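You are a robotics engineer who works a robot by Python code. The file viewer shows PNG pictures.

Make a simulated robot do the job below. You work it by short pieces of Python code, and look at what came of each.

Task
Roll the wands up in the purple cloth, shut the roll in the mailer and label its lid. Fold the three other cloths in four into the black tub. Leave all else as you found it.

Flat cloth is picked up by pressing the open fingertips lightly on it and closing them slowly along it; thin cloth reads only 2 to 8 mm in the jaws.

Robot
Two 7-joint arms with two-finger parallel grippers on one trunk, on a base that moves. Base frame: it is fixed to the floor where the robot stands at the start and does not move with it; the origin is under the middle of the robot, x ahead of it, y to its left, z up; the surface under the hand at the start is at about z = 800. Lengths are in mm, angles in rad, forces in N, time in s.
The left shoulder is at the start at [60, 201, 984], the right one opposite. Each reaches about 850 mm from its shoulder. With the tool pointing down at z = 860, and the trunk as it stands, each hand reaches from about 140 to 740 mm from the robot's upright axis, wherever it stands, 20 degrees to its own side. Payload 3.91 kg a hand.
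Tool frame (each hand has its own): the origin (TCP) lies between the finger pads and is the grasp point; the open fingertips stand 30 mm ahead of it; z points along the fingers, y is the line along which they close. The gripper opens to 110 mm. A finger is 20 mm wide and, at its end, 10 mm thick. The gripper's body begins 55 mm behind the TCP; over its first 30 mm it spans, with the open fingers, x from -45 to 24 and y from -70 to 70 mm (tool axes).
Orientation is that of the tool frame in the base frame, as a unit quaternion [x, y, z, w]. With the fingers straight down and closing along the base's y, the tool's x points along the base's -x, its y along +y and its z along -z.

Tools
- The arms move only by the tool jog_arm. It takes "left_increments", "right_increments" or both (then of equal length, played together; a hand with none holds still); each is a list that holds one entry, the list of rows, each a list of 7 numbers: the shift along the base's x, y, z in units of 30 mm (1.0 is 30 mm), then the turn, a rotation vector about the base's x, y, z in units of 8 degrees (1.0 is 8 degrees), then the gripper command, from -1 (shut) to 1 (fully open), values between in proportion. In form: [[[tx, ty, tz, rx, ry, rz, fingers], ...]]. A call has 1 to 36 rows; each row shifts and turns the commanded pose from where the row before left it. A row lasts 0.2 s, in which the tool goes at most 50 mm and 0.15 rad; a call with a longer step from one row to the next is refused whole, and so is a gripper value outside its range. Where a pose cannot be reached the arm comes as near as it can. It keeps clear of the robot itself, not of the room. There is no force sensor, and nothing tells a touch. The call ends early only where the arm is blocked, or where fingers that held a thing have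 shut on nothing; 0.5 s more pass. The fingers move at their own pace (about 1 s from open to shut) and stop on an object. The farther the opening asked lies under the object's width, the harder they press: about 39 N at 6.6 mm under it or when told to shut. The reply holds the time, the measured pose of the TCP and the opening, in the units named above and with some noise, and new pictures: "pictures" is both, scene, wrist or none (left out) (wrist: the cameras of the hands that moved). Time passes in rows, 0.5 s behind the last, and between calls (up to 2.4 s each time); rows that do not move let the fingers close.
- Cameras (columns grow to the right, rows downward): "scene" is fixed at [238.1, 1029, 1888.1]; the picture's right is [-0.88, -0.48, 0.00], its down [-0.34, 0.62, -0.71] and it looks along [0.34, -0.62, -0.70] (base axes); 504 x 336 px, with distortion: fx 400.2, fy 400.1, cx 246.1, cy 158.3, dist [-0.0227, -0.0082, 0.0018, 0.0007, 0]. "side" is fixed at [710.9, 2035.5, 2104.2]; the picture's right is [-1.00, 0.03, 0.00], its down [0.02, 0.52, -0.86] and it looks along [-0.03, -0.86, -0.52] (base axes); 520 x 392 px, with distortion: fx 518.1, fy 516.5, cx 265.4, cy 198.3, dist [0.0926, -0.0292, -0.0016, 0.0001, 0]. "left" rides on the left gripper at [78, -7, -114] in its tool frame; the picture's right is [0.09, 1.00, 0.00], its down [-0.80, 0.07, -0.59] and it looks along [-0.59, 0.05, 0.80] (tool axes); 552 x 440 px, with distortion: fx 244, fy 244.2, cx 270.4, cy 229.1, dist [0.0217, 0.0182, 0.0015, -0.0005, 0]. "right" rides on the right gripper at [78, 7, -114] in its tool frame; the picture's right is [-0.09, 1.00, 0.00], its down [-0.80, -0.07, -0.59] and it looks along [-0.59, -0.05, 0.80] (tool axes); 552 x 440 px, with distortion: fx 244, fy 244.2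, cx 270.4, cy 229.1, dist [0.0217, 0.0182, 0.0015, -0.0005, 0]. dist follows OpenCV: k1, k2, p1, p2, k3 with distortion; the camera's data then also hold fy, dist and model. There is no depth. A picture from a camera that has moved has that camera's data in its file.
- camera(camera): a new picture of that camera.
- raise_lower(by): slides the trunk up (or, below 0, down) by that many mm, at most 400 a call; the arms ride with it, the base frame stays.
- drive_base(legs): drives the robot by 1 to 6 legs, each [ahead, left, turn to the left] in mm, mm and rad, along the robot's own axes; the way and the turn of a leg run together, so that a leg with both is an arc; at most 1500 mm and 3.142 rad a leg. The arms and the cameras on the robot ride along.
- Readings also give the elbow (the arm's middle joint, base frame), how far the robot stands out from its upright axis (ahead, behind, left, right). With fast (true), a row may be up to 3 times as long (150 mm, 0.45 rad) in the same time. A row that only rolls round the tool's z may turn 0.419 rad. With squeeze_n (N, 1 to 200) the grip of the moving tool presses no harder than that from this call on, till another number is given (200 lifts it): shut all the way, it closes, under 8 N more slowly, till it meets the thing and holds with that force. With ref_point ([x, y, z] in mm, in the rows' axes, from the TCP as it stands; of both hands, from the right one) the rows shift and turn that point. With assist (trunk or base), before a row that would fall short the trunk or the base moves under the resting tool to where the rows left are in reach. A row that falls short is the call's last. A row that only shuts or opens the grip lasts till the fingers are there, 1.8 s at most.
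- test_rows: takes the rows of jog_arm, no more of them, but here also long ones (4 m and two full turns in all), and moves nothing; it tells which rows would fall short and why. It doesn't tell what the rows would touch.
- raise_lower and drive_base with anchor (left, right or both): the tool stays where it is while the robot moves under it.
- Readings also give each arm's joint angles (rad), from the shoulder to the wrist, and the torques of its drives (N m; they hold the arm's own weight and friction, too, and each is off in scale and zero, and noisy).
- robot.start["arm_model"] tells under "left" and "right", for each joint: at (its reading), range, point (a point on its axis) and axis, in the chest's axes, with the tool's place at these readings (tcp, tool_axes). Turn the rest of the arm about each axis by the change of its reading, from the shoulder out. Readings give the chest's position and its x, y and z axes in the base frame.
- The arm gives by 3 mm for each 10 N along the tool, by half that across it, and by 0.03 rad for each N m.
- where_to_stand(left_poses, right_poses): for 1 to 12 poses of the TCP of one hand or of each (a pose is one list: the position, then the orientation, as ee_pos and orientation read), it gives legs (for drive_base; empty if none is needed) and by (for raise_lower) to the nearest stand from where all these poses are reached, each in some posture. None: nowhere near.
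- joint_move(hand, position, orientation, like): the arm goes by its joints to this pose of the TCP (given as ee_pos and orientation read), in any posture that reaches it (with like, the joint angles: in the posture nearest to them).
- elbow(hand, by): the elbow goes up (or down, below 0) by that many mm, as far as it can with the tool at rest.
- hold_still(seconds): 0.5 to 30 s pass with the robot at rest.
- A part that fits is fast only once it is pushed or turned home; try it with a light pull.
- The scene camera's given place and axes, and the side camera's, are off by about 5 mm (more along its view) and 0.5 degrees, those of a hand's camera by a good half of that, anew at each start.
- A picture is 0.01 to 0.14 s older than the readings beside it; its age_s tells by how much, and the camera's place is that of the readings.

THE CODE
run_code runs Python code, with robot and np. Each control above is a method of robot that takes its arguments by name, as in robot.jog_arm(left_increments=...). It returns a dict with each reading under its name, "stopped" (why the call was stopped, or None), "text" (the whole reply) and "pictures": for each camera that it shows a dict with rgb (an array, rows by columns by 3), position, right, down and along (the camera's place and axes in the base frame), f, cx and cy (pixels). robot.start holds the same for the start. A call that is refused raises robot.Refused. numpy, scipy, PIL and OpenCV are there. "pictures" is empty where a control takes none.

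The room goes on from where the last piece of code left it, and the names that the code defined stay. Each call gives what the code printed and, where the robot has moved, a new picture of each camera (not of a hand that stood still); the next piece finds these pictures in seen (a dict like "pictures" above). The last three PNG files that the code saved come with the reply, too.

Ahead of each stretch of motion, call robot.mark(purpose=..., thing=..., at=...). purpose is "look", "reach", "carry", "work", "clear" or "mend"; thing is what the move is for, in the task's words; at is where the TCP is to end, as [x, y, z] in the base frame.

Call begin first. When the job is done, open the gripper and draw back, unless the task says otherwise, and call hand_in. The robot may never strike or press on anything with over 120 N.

Request:
begin()

```text
The code runs in /workdir/runs/start0.
t: 0.0
left_ee_pos: [460.5, 197.9, 1044.4]
left_orientation: [0.001, 1.0, 0.001, 0.001]
left_opening: 110.0
left_joint angles: [-0.234, 0.318, 0.0, 1.485, -0.346, 1.428, 0.297]
left_joint torques: [-3.0, -10.35, 1.86, -5.88, 0.02, -0.06, 0.06]
left_elbow: [163.0, 288.0, 1294.0]
right_ee_pos: [397.9, -199.1, 1079.3]
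right_orientation: [-0.001, 1.0, 0.0, 0.0]
right_opening: 110.0
right_joint angles: [-0.175, 0.133, 0.147, 1.609, -0.351, 1.517, 0.36]
right_joint torques: [-1.93, -7.07, 1.79, -5.7, 0.13, -0.13, 0.04]
right_elbow: [104.0, -309.0, 1301.0]
trunk travel left (down, up): [-428.0, 162.0]
robot x, y, heading: [-5.0, -1.7, 0.001]
stands out: [510.0, 290.0, 360.0, 380.0]
chest position: [1.5, 0.0, 983.9]
chest axes: [[1.0, 0.0, -0.0016], [0.0, 1.0, 0.0], [0.0016, 0.0, 1.0]]
at 0 s; pictures: scene, right, left, side
```

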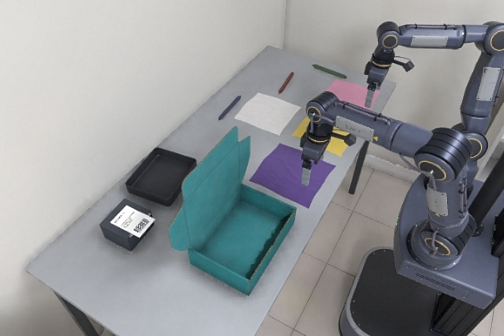

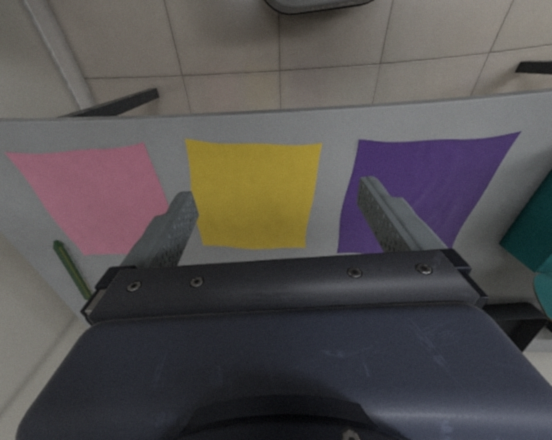

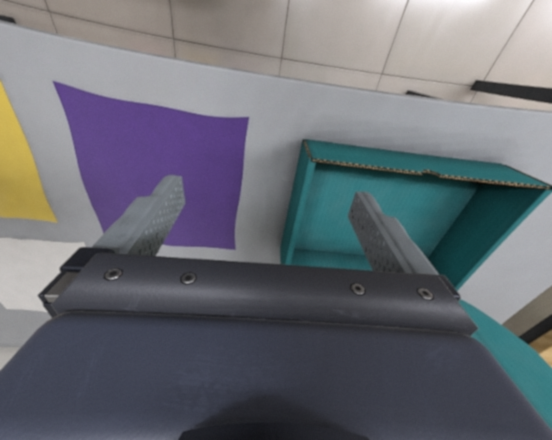

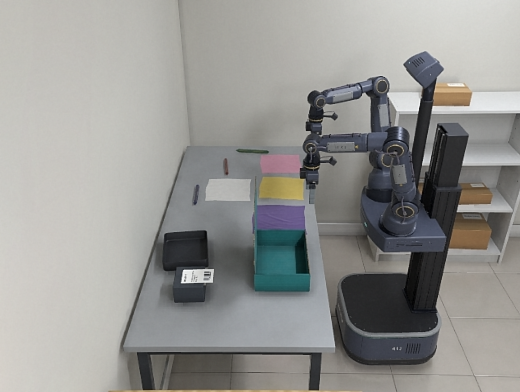

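```python
import cv2, json
from PIL import Image
S=robot.start
print(S.keys())
for k,v in S.items():
    if k not in('pictures','text'): print(k, v)
for n,p in S['pictures'].items():
    print(n,{k:(v if k!='rgb' else v.shape) for k,v in p.items()})
def up(img,box=None,s=3,name='a.png'):
    im=Image.fromarray(img)
    if box: im=im.crop(box)
    im=im.resize((int(im.width*s),int(im.height*s)),Image.LANCZOS); im.save(name)
up(S['pictures']['scene']['rgb'],(60,30,420,320),4,'scene.png')
up(S['pictures']['side']['rgb'],(130,130,350,320),6,'side.png')
up(S['pictures']['left']['rgb'],(200,80,552,400),4,'left.png')
```

```text
dict_keys(['stopped', 'text', 't', 'left_ee_pos', 'left_orientation', 'left_opening', 'left_joint angles', 'left_joint torques', 'left_elbow', 'right_ee_pos', 'right_orientation', 'right_opening', 'right_joint angles', 'right_joint torques', 'right_elbow', 'trunk travel left (down, up)', 'robot x, y, heading', 'stands out', 'chest position', 'chest axes', 'pictures', 'arm_model'])
stopped None
t 0.0
left_ee_pos [460.5, 197.9, 1044.4]
left_orientation [0.001, 1.0, 0.001, 0.001]
left_opening 110.0
left_joint angles [-0.234, 0.318, 0.0, 1.485, -0.346, 1.428, 0.297]
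left_joint torques [-3.0, -10.35, 1.86, -5.88, 0.02, -0.06, 0.06]
left_elbow [163.0, 288.0, 1294.0]
right_ee_pos [397.9, -199.1, 1079.3]
right_orientation [-0.001, 1.0, 0.0, 0.0]
right_opening 110.0
right_joint angles [-0.175, 0.133, 0.147, 1.609, -0.351, 1.517, 0.36]
right_joint torques [-1.93, -7.07, 1.79, -5.7, 0.13, -0.13, 0.04]
right_elbow [104.0, -309.0, 1301.0]
trunk travel left (down, up) [-428.0, 162.0]
robot x, y, heading [-5.0, -1.7, 0.001]
stands out [510.0, 290.0, 360.0, 380.0]
chest position [1.5, 0.0, 983.9]
chest axes [[1.0, 0.0, -0.0016], [0.0, 1.0, 0.0], [0.0016, 0.0, 1.0]]
arm_model {'left': {'at': [-0.23405, 0.31835, -0.0007, 1.48597, -0.3454, 1.42733, 0.29671], 'range': [[-2.25147, 2.25147], [-1.46608, 2.05949], [-2.56563, 2.56563], [0.03491, 2.6529], [-2.86234, 2.86234], [-2.00713, 2.00713], [-3.00197, 3.00197]], 'point': [[58.7, 146.3, -150.9], [58.5, 201.4, 0.3], [89.2, 227.6, 93.3], [160.9, 288.5, 310.4], [255.4, 259.5, 296.6], [456.3, 197.8, 267.1], [456.6, 197.9, 197.1]], 'axis': [[-0.0015, 0.3429, 0.9394], [0.2325, 0.9137, -0.3332], [-0.3031, -0.2575, -0.9175], [0.2318, 0.914, -0.3331], [-0.9467, 0.2907, 0.1388], [0.2939, 0.9558, 0.0024], [-0.0048, -0.001, 1.0]], 'slides': [False, False, False, False, False, False, False], 'tcp': [457.3, 198.0, 62.1], 'tool_axes': [[-1.0, 0.0015, -0.0048], [0.0015, 1.0, 0.001], [0.0048, 0.001, -1.0]]}, 'right': {'at': [-0.17383, 0.13317, 0.14678, 1.60954, -0.35151, 1.51634, 0.35867], 'range': [[-2.25147, 2.25147], [-1.46608, 2.05949], [-2.56563, 2.56563], [0.03491, 2.6529], [-2.86234, 2.86234], [-2.00713, 2.00713], [-3.00197, 3.00197]], 'point': [[58.7, -146.2, -150.9], [58.5, -201.4, 0.3], [71.6, -233.6, 95.6], [102.2, -308.9, 317.8], [195.5, -273.8, 312.7], [393.8, -199.2, 301.9], [394.1, -199.1, 231.9]], 'axis':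 [[0.0015, 0.3429, -0.9394], [-0.1735, 0.9252, 0.3374], [0.1294, -0.3182, 0.9392], [-0.3144, 0.8851, 0.3432], [0.9347, 0.3517, -0.0508], [-0.3522, 0.9359, -0.0007], [0.0037, 0.0007, -1.0]], 'slides': [False, False, False, False, False, False, False], 'tcp': [394.6, -199.0, 96.9], 'tool_axes': [[-1.0, -0.0012, -0.0037], [-0.0012, 1.0, 0.0007], [0.0037, 0.0007, -1.0]]}}
scene {'position': array([ 238.1, 1029. , 1888.1]), 'right': array([-0.8769, -0.4807,  0.    ]), 'down': array([-0.3375,  0.6157, -0.712 ]), 'along': array([ 0.3423, -0.6244, -0.7022]), 'f': 400.2, 'cx': 246.1, 'cy': 158.3, 'fy': 400.1, 'dist': array([-0.0227, -0.0082,  0.0018,  0.0007,  0.    ]), 'model': 'radial', 'age_s': 0.102, 'rgb': (336, 504, 3)}
right {'position': array([ 319.7, -192.2, 1193.6]), 'right': array([0.0872, 0.9962, 0.0017]), 'down': array([ 0.8011, -0.0711,  0.5944]), 'along': array([ 0.5923, -0.0504, -0.8041]), 'f': 244.0, 'cx': 270.4, 'cy': 229.1, 'fy': 244.2, 'dist': array([ 0.0217,  0.0182,  0.0015, -0.0005,  0.    ]), 'model': 'radial', 'age_s': 0.083, 'rgb': (440, 552, 3)}
left {'position': array([ 382.9,  191.2, 1157.5]), 'right': array([-0.0862,  0.9963,  0.002 ]), 'down': array([0.8003, 0.068 , 0.5957]), 'along': array([ 0.5934,  0.0529, -0.8032]), 'f': 244.0, 'cx': 270.4, 'cy': 229.1, 'fy': 244.2, 'dist': array([ 0.0217,  0.0182,  0.0015, -0.0005,  0.    ]), 'model': 'radial', 'age_s': 0.077, 'rgb': (440, 552, 3)}
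side {'position': array([ 710.9, 2035.5, 2104.2]), 'right': array([-0.9994,  0.0333,  0.    ]), 'down': array([ 0.0172,  0.5158, -0.8565]), 'along': array([-0.0285, -0.856 , -0.5161]), 'f': 518.1, 'cx': 265.4, 'cy': 198.3, 'fy': 516.5, 'dist': array([ 0.0926, -0.0292, -0.0016,  0.0001,  0.    ]), 'model': 'radial', 'age_s': 0.097, 'rgb': (392, 520, 3)}
at 0 s; pictures: scene.png, side.png, left.png
```

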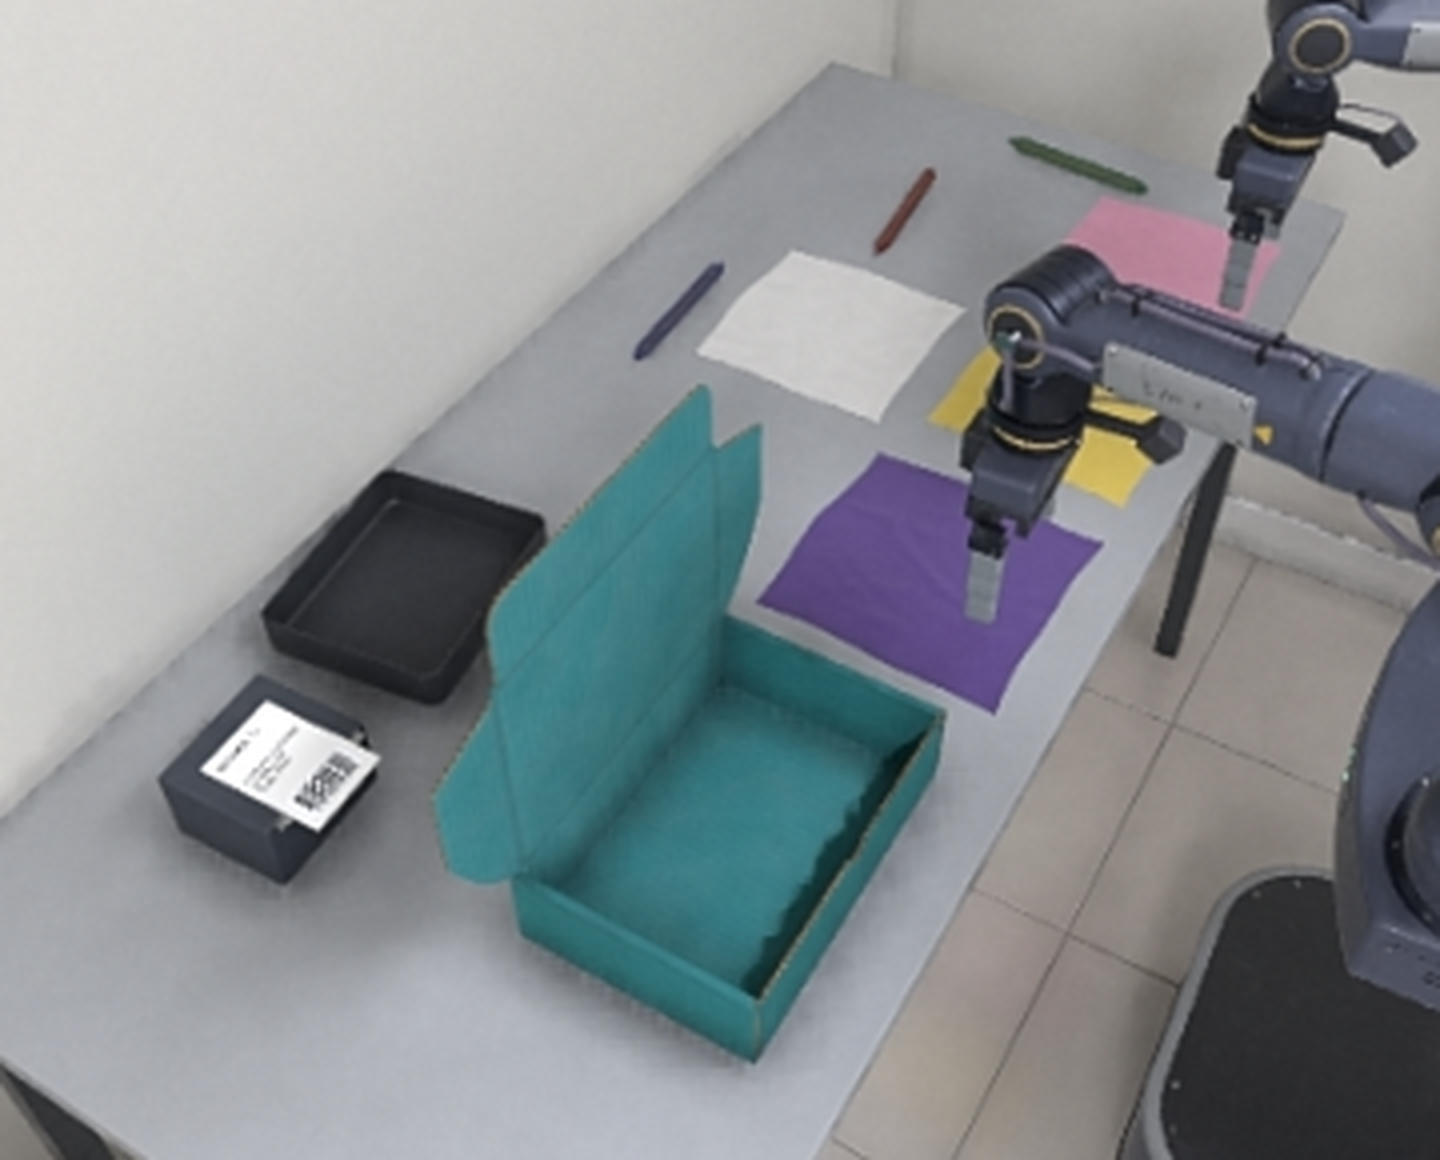

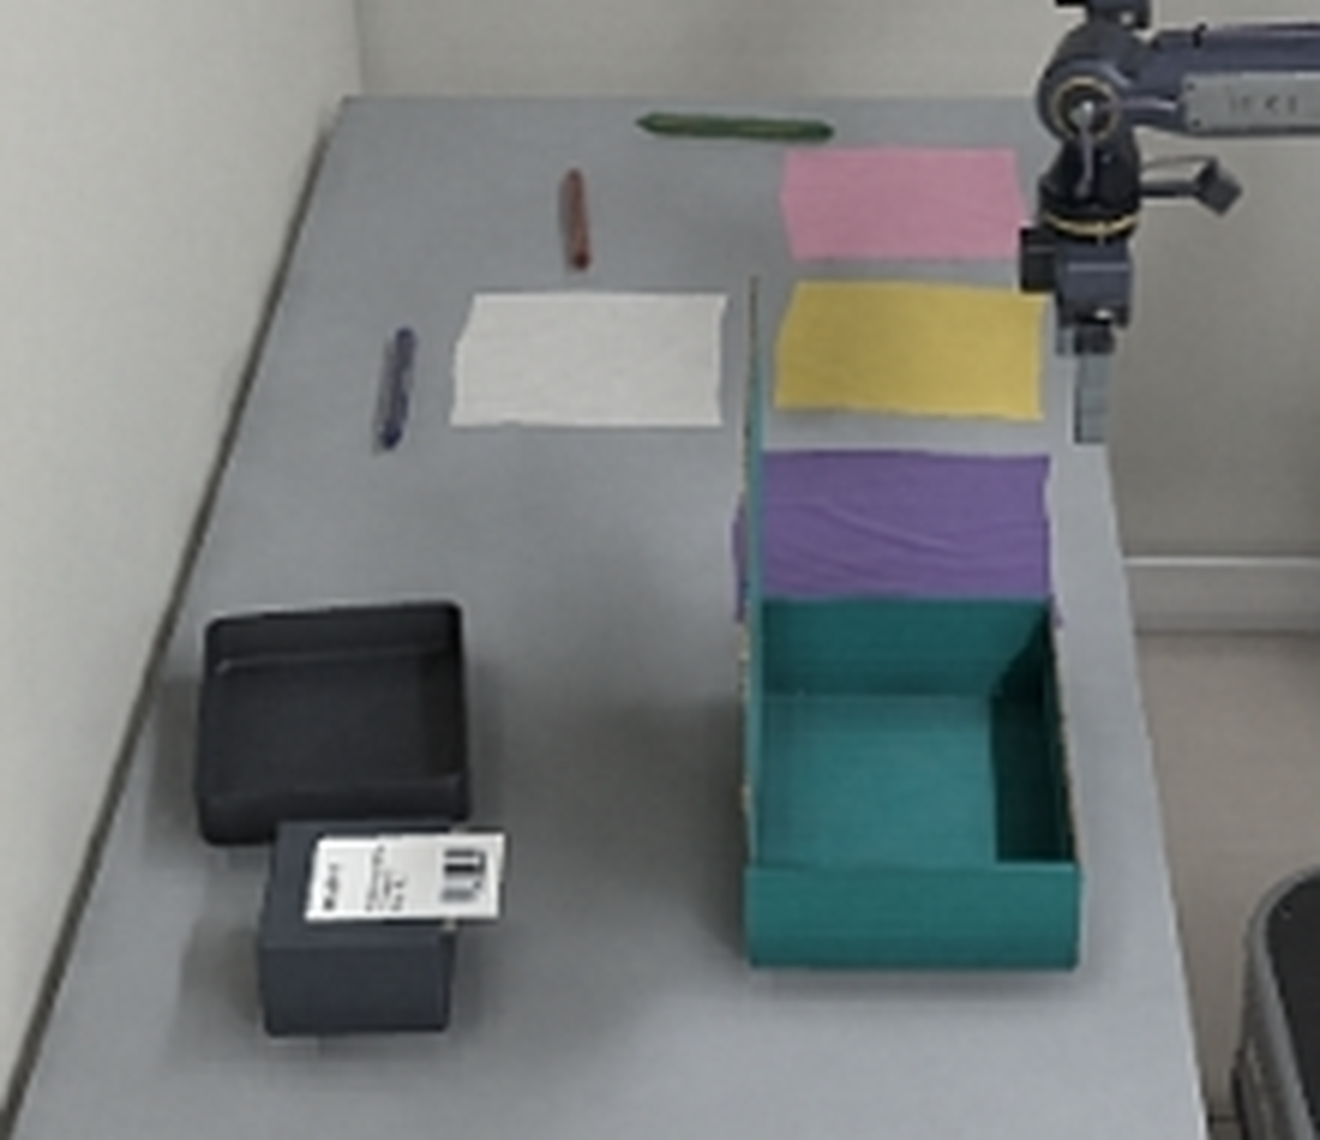

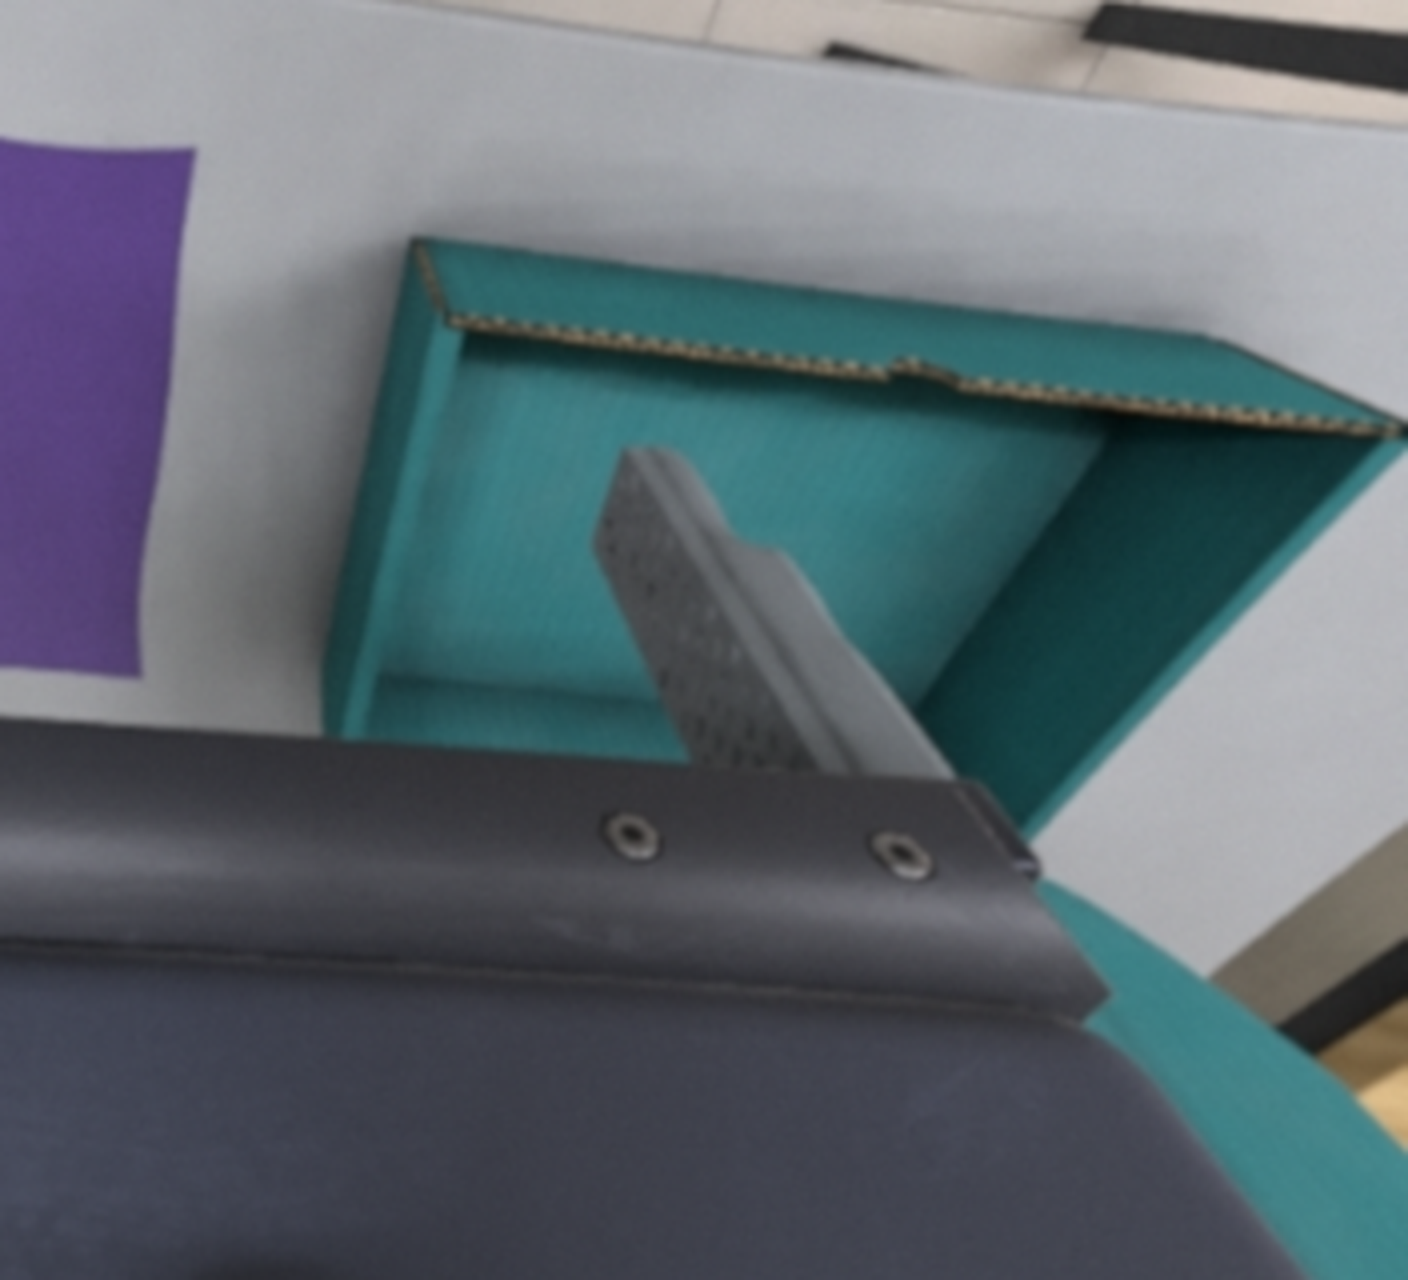

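```python
from scipy.spatial.transform import Rotation as Rot
from scipy.optimize import least_squares
def K(p): return np.array([[p['f'],0,p['cx']],[0,p.get('fy',p['f']),p['cy']],[0,0,1]])
def RM(p): return np.array([p['right'],p['down'],p['along']],float)
def proj(p,P):
    P=np.asarray(P,float); sh=P.shape[:-1]
    c=(P.reshape(-1,3)-p['position'])@RM(p).T
    z=np.maximum(c[:,2],1e-3)
    x=c[:,0]/z;y=c[:,1]/z;k1,k2,p1,p2,k3=p['dist'];r2=x*x+y*y
    g=1+k1*r2+k2*r2**2+k3*r2**3
    xd=x*g+2*p1*x*y+p2*(r2+2*x*x); yd=y*g+p1*(r2+2*y*y)+2*p2*x*y
    u=np.stack([p['f']*xd+p['cx'],p['fy']*yd+p['cy']],-1)
    u[(r2>3)|(c[:,2]<=0)]=-1e4
    return u.reshape(*sh,2)
def ray(p,uv):
    n=cv2.undistortPointsIter(np.array([[uv]],float),K(p),np.array(p['dist'],float),None,None,(3,50,1e-9))[0,0]
    d=RM(p).T@np.array([n[0],n[1],1]); return d/np.linalg.norm(d)
def onz(p,uv,z):
    d=ray(p,uv); return p['position']+d*(z-p['position'][2])/d[2]
def onplane(p,uv,P0,n):
    d=ray(p,uv); n=np.array(n,float); return p['position']+d*((np.array(P0)-p['position'])@n)/(d@n)
def tri(obs):
    A=np.zeros((3,3));b=np.zeros(3)
    for p,uv in obs:
        d=ray(p,uv);M=np.eye(3)-np.outer(d,d);A+=M;b+=M@p['position']
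    X=np.linalg.solve(A,b)
    return X.round(1),[float(np.linalg.norm(proj(p,X)-uv).round(2)) for p,uv in obs]
def ortho(p,z,xr,yr,s=1.0,grid=50,name=None):
    # picture: up = +x, left = +y
    xs=np.arange(xr[1],xr[0],-1/s); ys=np.arange(yr[1],yr[0],-1/s)
    X,Y=np.meshgrid(xs,ys,indexing='ij')
    u=proj(p,np.stack([X,Y,np.full_like(X,z)],-1)).astype(np.float32)
    im=cv2.remap(p['rgb'],u[...,0],u[...,1],cv2.INTER_CUBIC)
    if grid:
        ov=im.copy()
        for x in np.arange(np.ceil(xr[0]/grid)*grid,xr[1],grid):
            r=int(round((xr[1]-x)*s)); cv2.line(ov,(0,r),(im.shape[1],r),(255,0,0),1)
        for y in np.arange(np.ceil(yr[0]/grid)*grid,yr[1],grid):
            c=int(round((yr[1]-y)*s)); cv2.line(ov,(c,0),(c,im.shape[0]),(255,0,0),1)
        im=cv2.addWeighted(im,0.75,ov,0.25,0)
        for x in np.arange(np.ceil(xr[0]/grid)*grid,xr[1],grid):
            r=int(round((xr[1]-x)*s)); cv2.putText(im,str(int(x)),(2,r-2),0,0.4,(255,40,40),1)
        for y in np.arange(np.ceil(yr[0]/grid)*grid,yr[1],grid):
            c=int(round((yr[1]-y)*s)); cv2.putText(im,str(int(y)),(c+1,12),0,0.4,(255,40,40),1)
    if name: Image.fromarray(im).save(name)
    return im
def avg(cam,n=6):
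    ps=[robot.camera(camera=cam)['pictures'][cam] for _ in range(n)]
    p=dict(ps[-1]); p['rgb']=np.mean([q['rgb'].astype(float) for q in ps],0).round().astype(np.uint8)
    for k in('position','right','down','along'): p[k]=np.mean([q[k] for q in ps],0)
    return p
P0={c:avg(c,4) for c in('scene','side','left','right')}
ortho(P0['scene'],800,(350,1200),(-900,900),1,name='o1.png')
ortho(P0['side'],800,(350,1200),(-900,900),1,name='o2.png')
a=ortho(P0['right'],800,(350,800),(-900,900),1);b=ortho(P0['left'],800,(350,800),(-900,900),1)
Image.fromarray(np.vstack([a,b])).save('o3.png')
```

```text
at 0 s; pictures: o1.png, o2.png, o3.png
```

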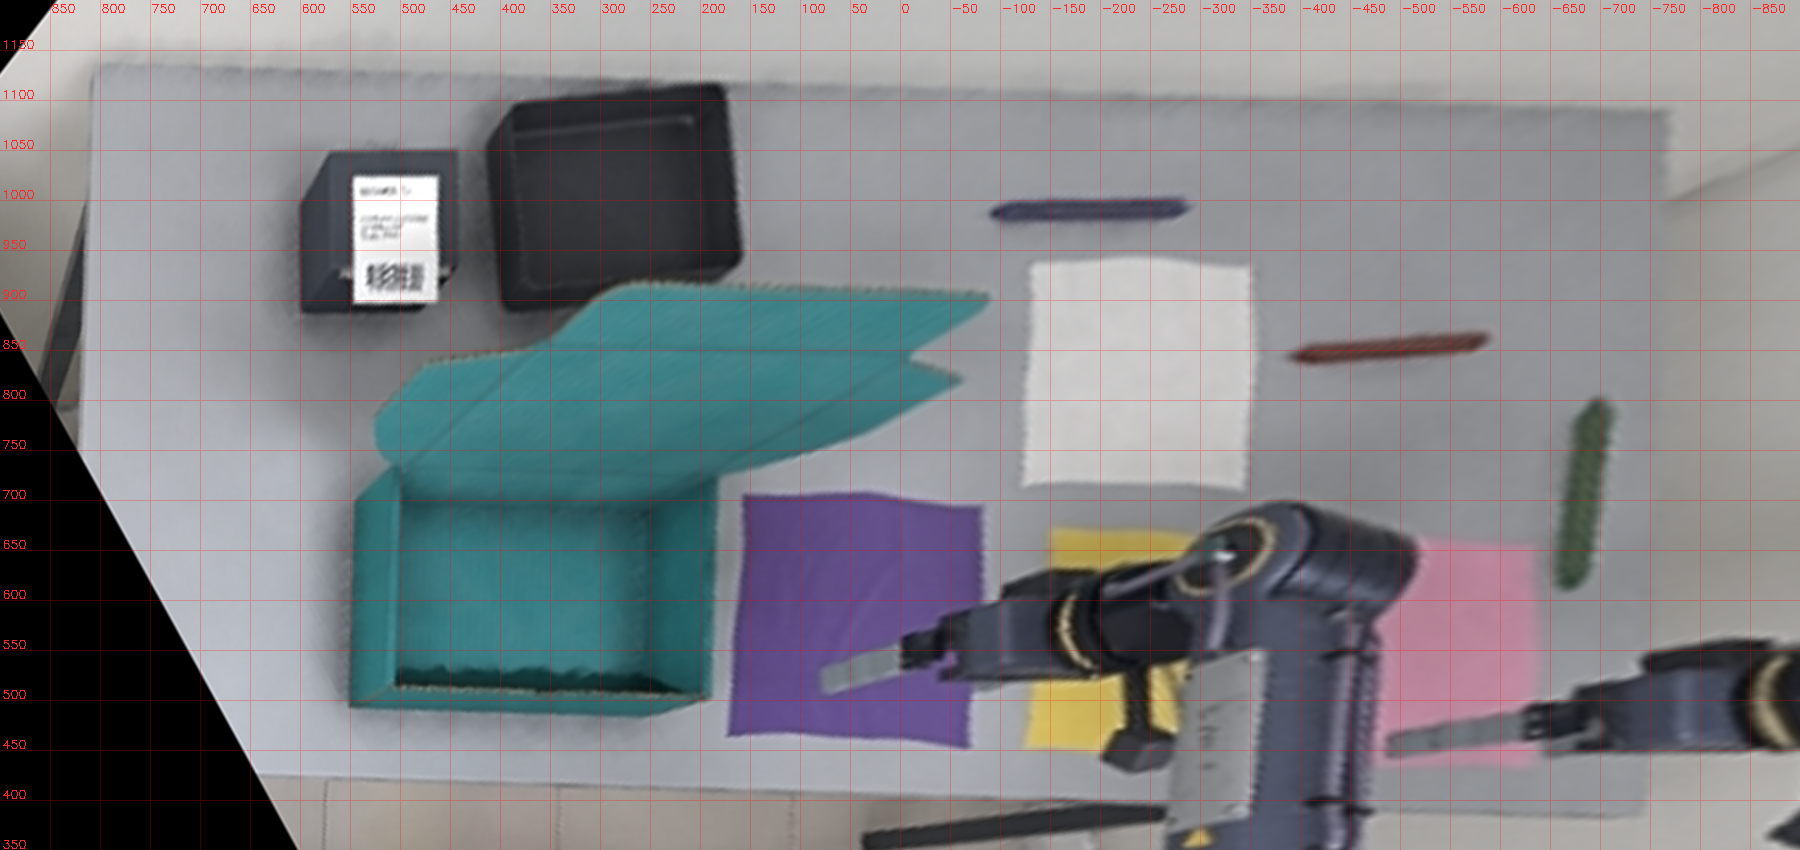

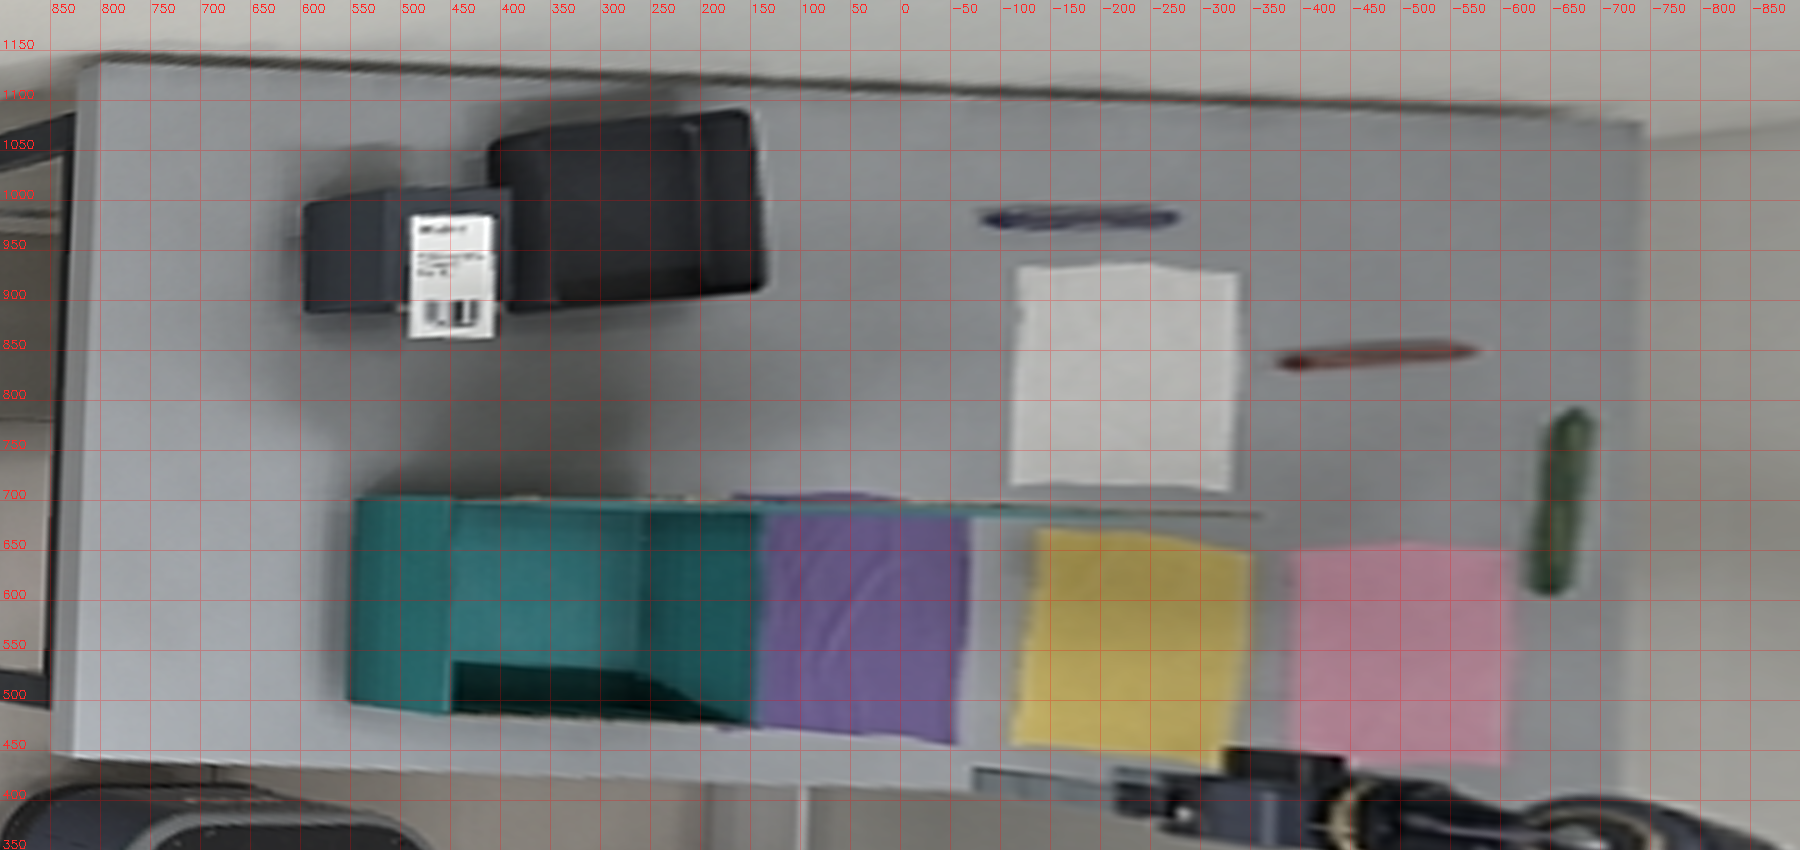

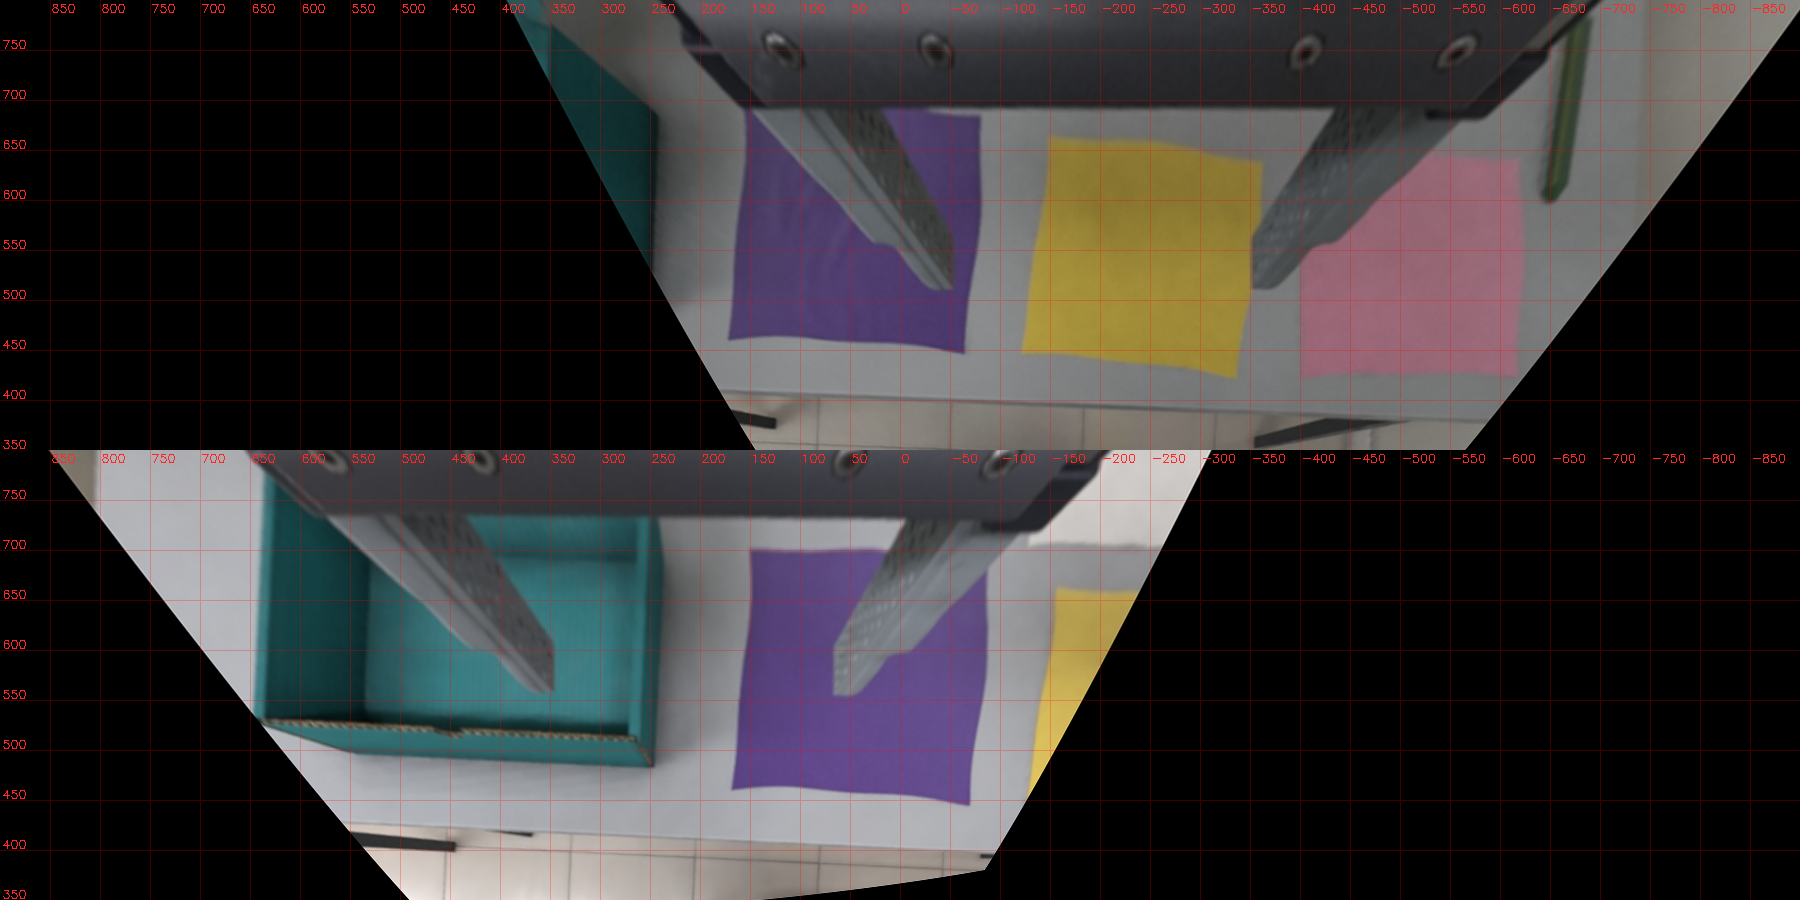

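```python
def zoom(p,box,s,name=None,step=10,pts=None,gamma=1.0,lines=None):
    img=p['rgb'] if isinstance(p,dict) else p
    x0,y0,x1,y1=box
    M=np.array([[s,0,-x0*s],[0,s,-y0*s]],float)
    im=cv2.warpAffine(img,M,(int((x1-x0)*s),int((y1-y0)*s)),flags=cv2.INTER_CUBIC)
    if gamma!=1: im=(255*(im/255.)**gamma).astype(np.uint8)
    if step:
        for x in range(int(np.ceil(x0/step)*step),int(x1),step):
            c=int((x-x0)*s); cv2.line(im,(c,0),(c,8),(255,0,0),1); cv2.putText(im,str(x),(c+1,20),0,0.38,(255,0,0),1)
            for y in range(int(np.ceil(y0/step)*step),int(y1),step):
                cv2.circle(im,(c,int((y-y0)*s)),1,(255,0,0),-1)
        for y in range(int(np.ceil(y0/step)*step),int(y1),step):
            r=int((y-y0)*s); cv2.line(im,(0,r),(8,r),(255,0,0),1); cv2.putText(im,str(y),(10,r+4),0,0.38,(255,0,0),1)
    if pts is not None:
        for u in proj(p,np.array(pts,float).reshape(-1,3)):
            cv2.circle(im,(int((u[0]-x0)*s),int((u[1]-y0)*s)),3,(255,255,0),1)
    if lines is not None:
        for L in lines:
            L=np.array(L,float)
            Q=np.concatenate([np.linspace(L[i],L[i+1],12) for i in range(len(L)-1)])
            u=proj(p,Q); ok=u[:,0]>-9e3; u=((u-[x0,y0])*s)
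            for i in range(len(u)-1):
                if ok[i] and ok[i+1]: cv2.line(im,tuple(u[i].round().astype(int)),tuple(u[i+1].round().astype(int)),(255,255,0),1,cv2.LINE_AA)
    if name: Image.fromarray(im).save(name)
    return im
zoom(P0['scene'],(90,115,310,305),7,'z1.png',gamma=0.8)
zoom(P0['side'],(155,165,325,310),9,'z2.png',gamma=0.8)
zoom(P0['scene'],(210,40,400,215),8,'z3.png');
```

```text
at 0 s; pictures: z1.png, z2.png, z3.png
```

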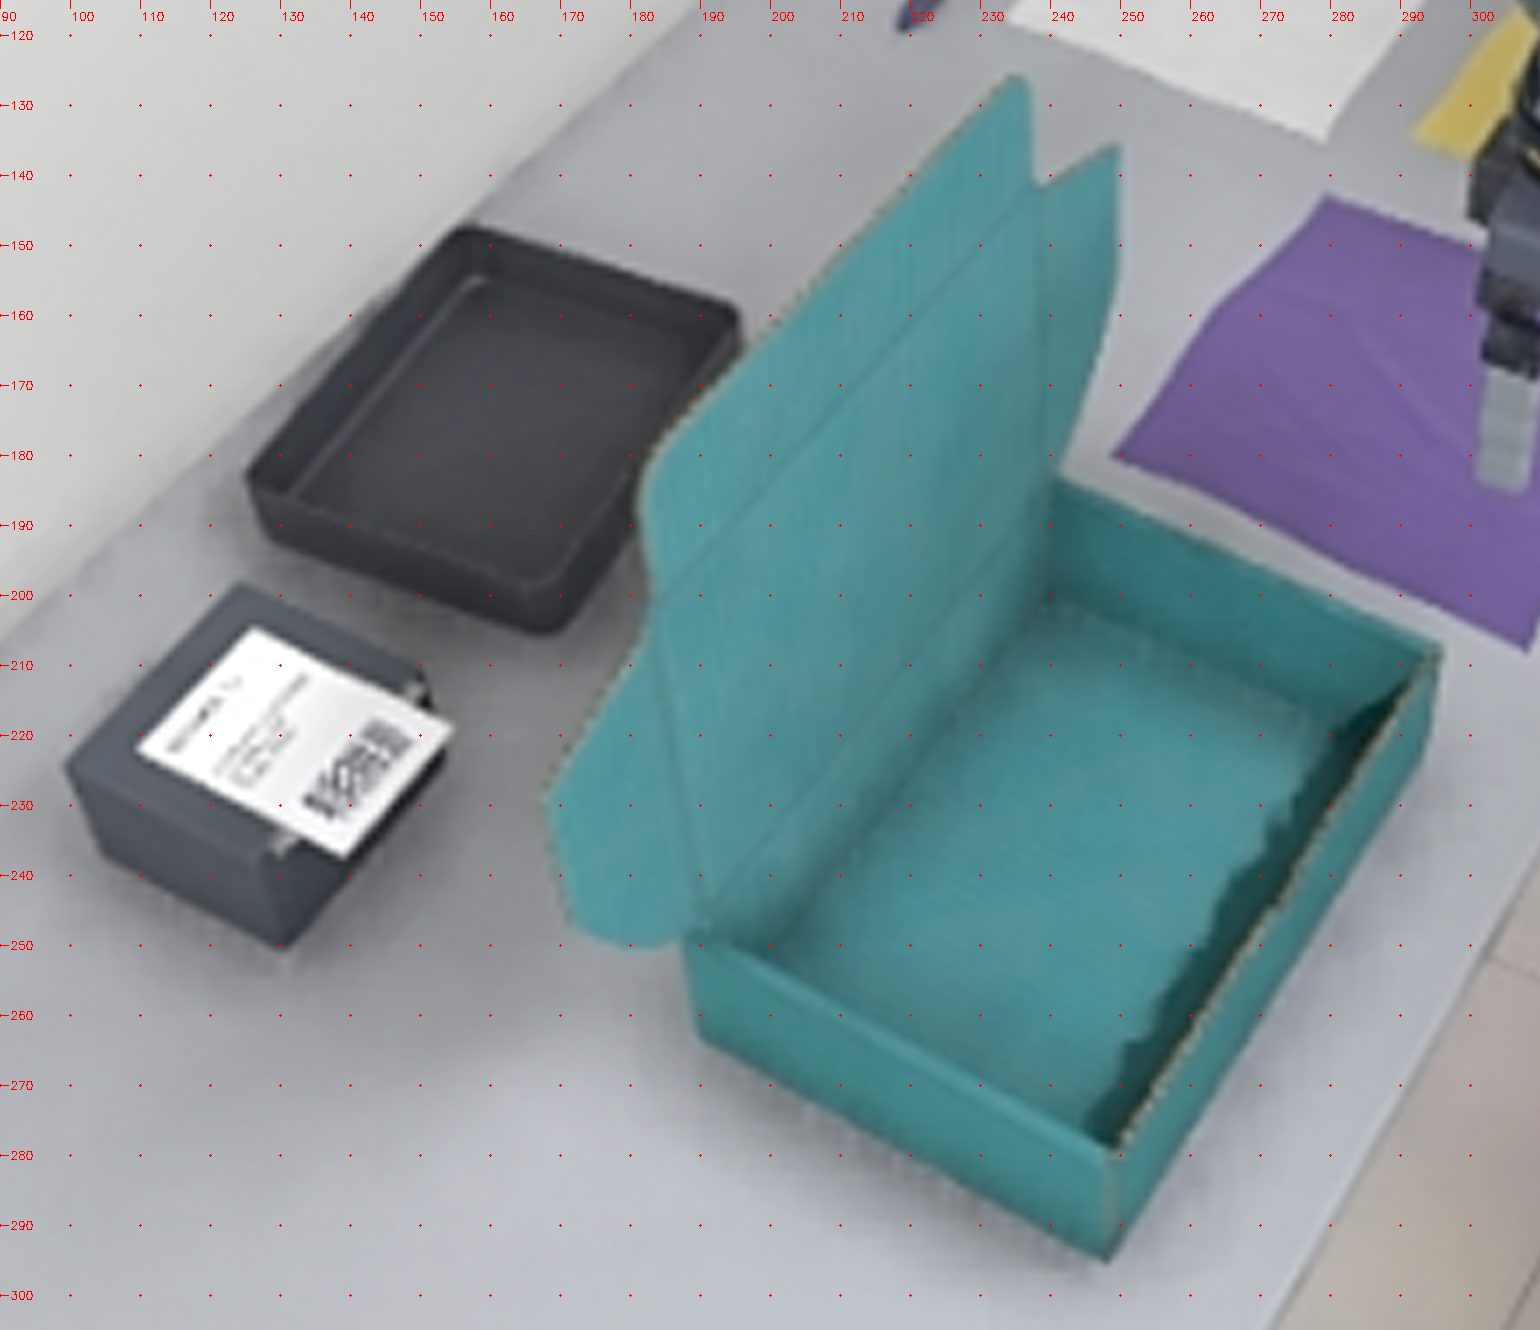

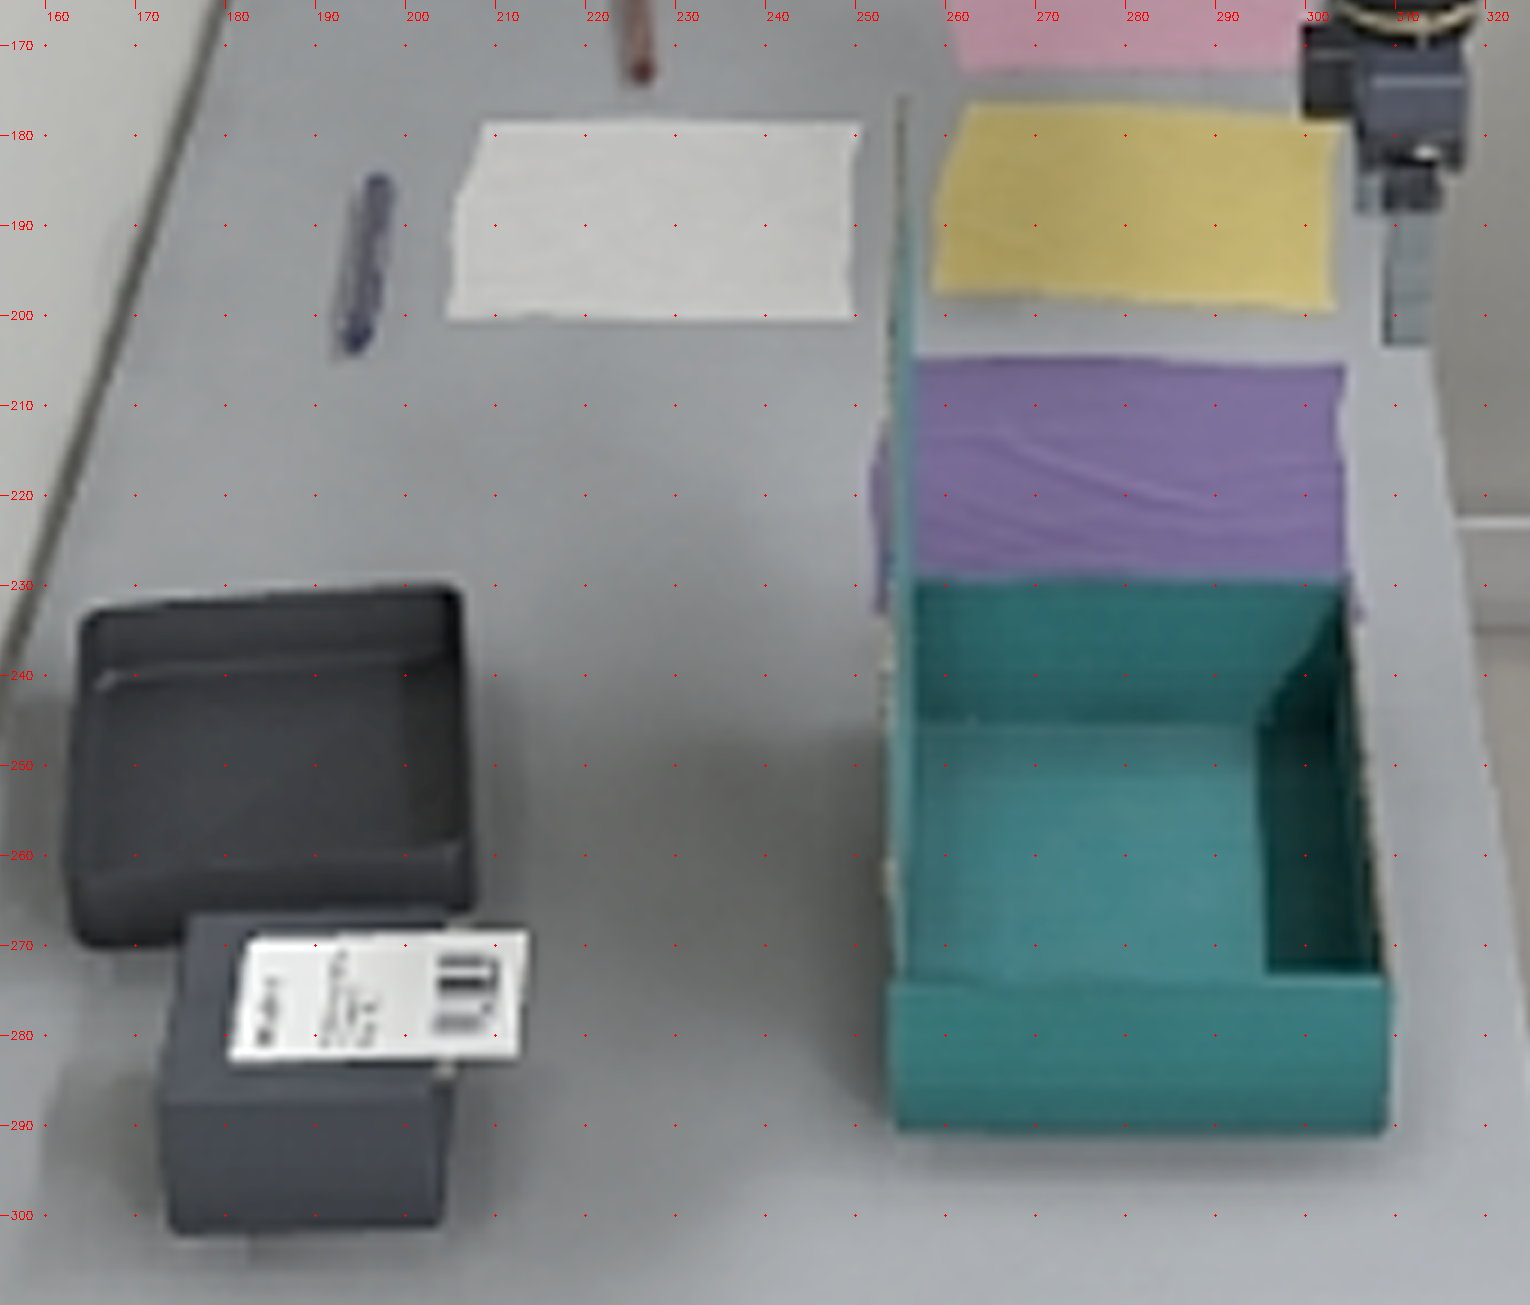

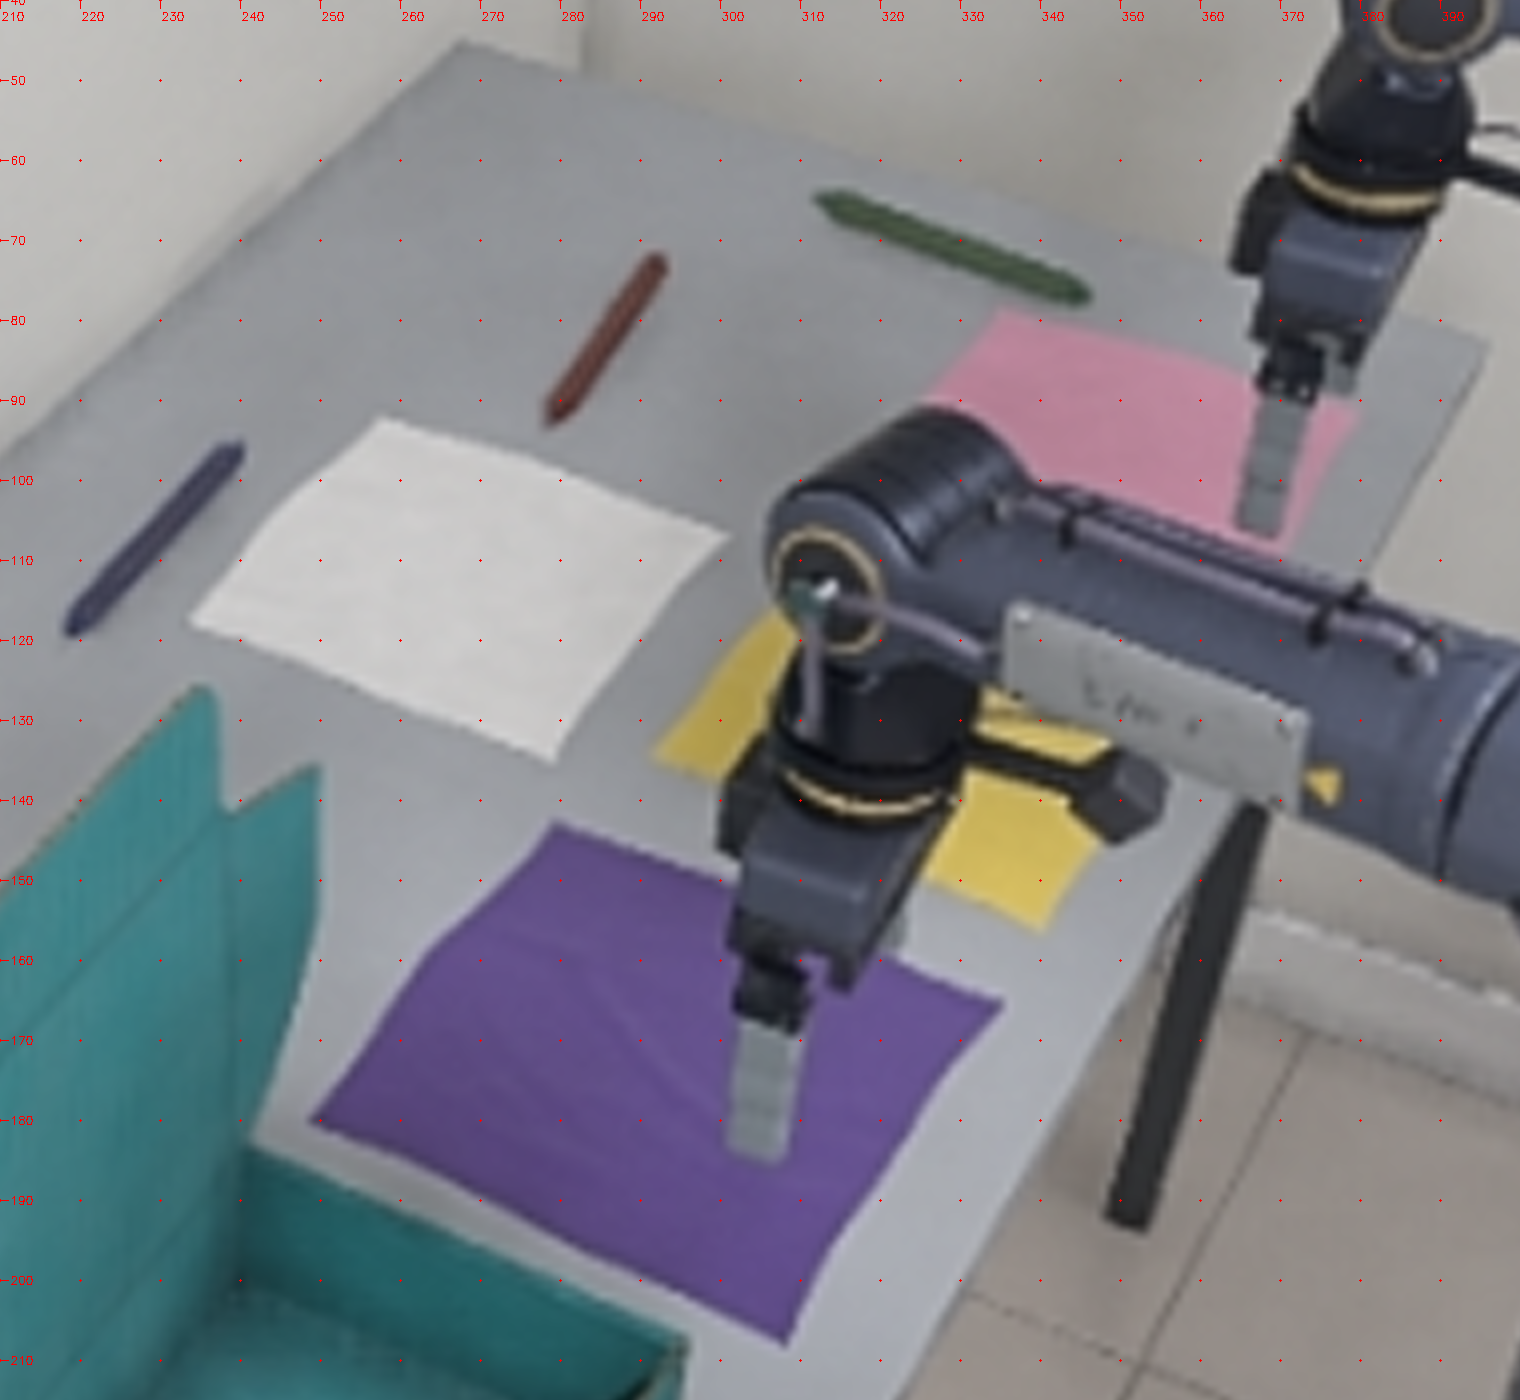

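```python
zoom(P0['left'],(0,60,552,290),3.2,'z1.png',step=20)
zoom(P0['right'],(0,110,552,300),3.2,'z2.png',step=20)
zoom(P0['side'],(180,135,330,215),10,'z3.png');
```

```text
at 0 s; pictures: z1.png, z2.png, z3.png
```

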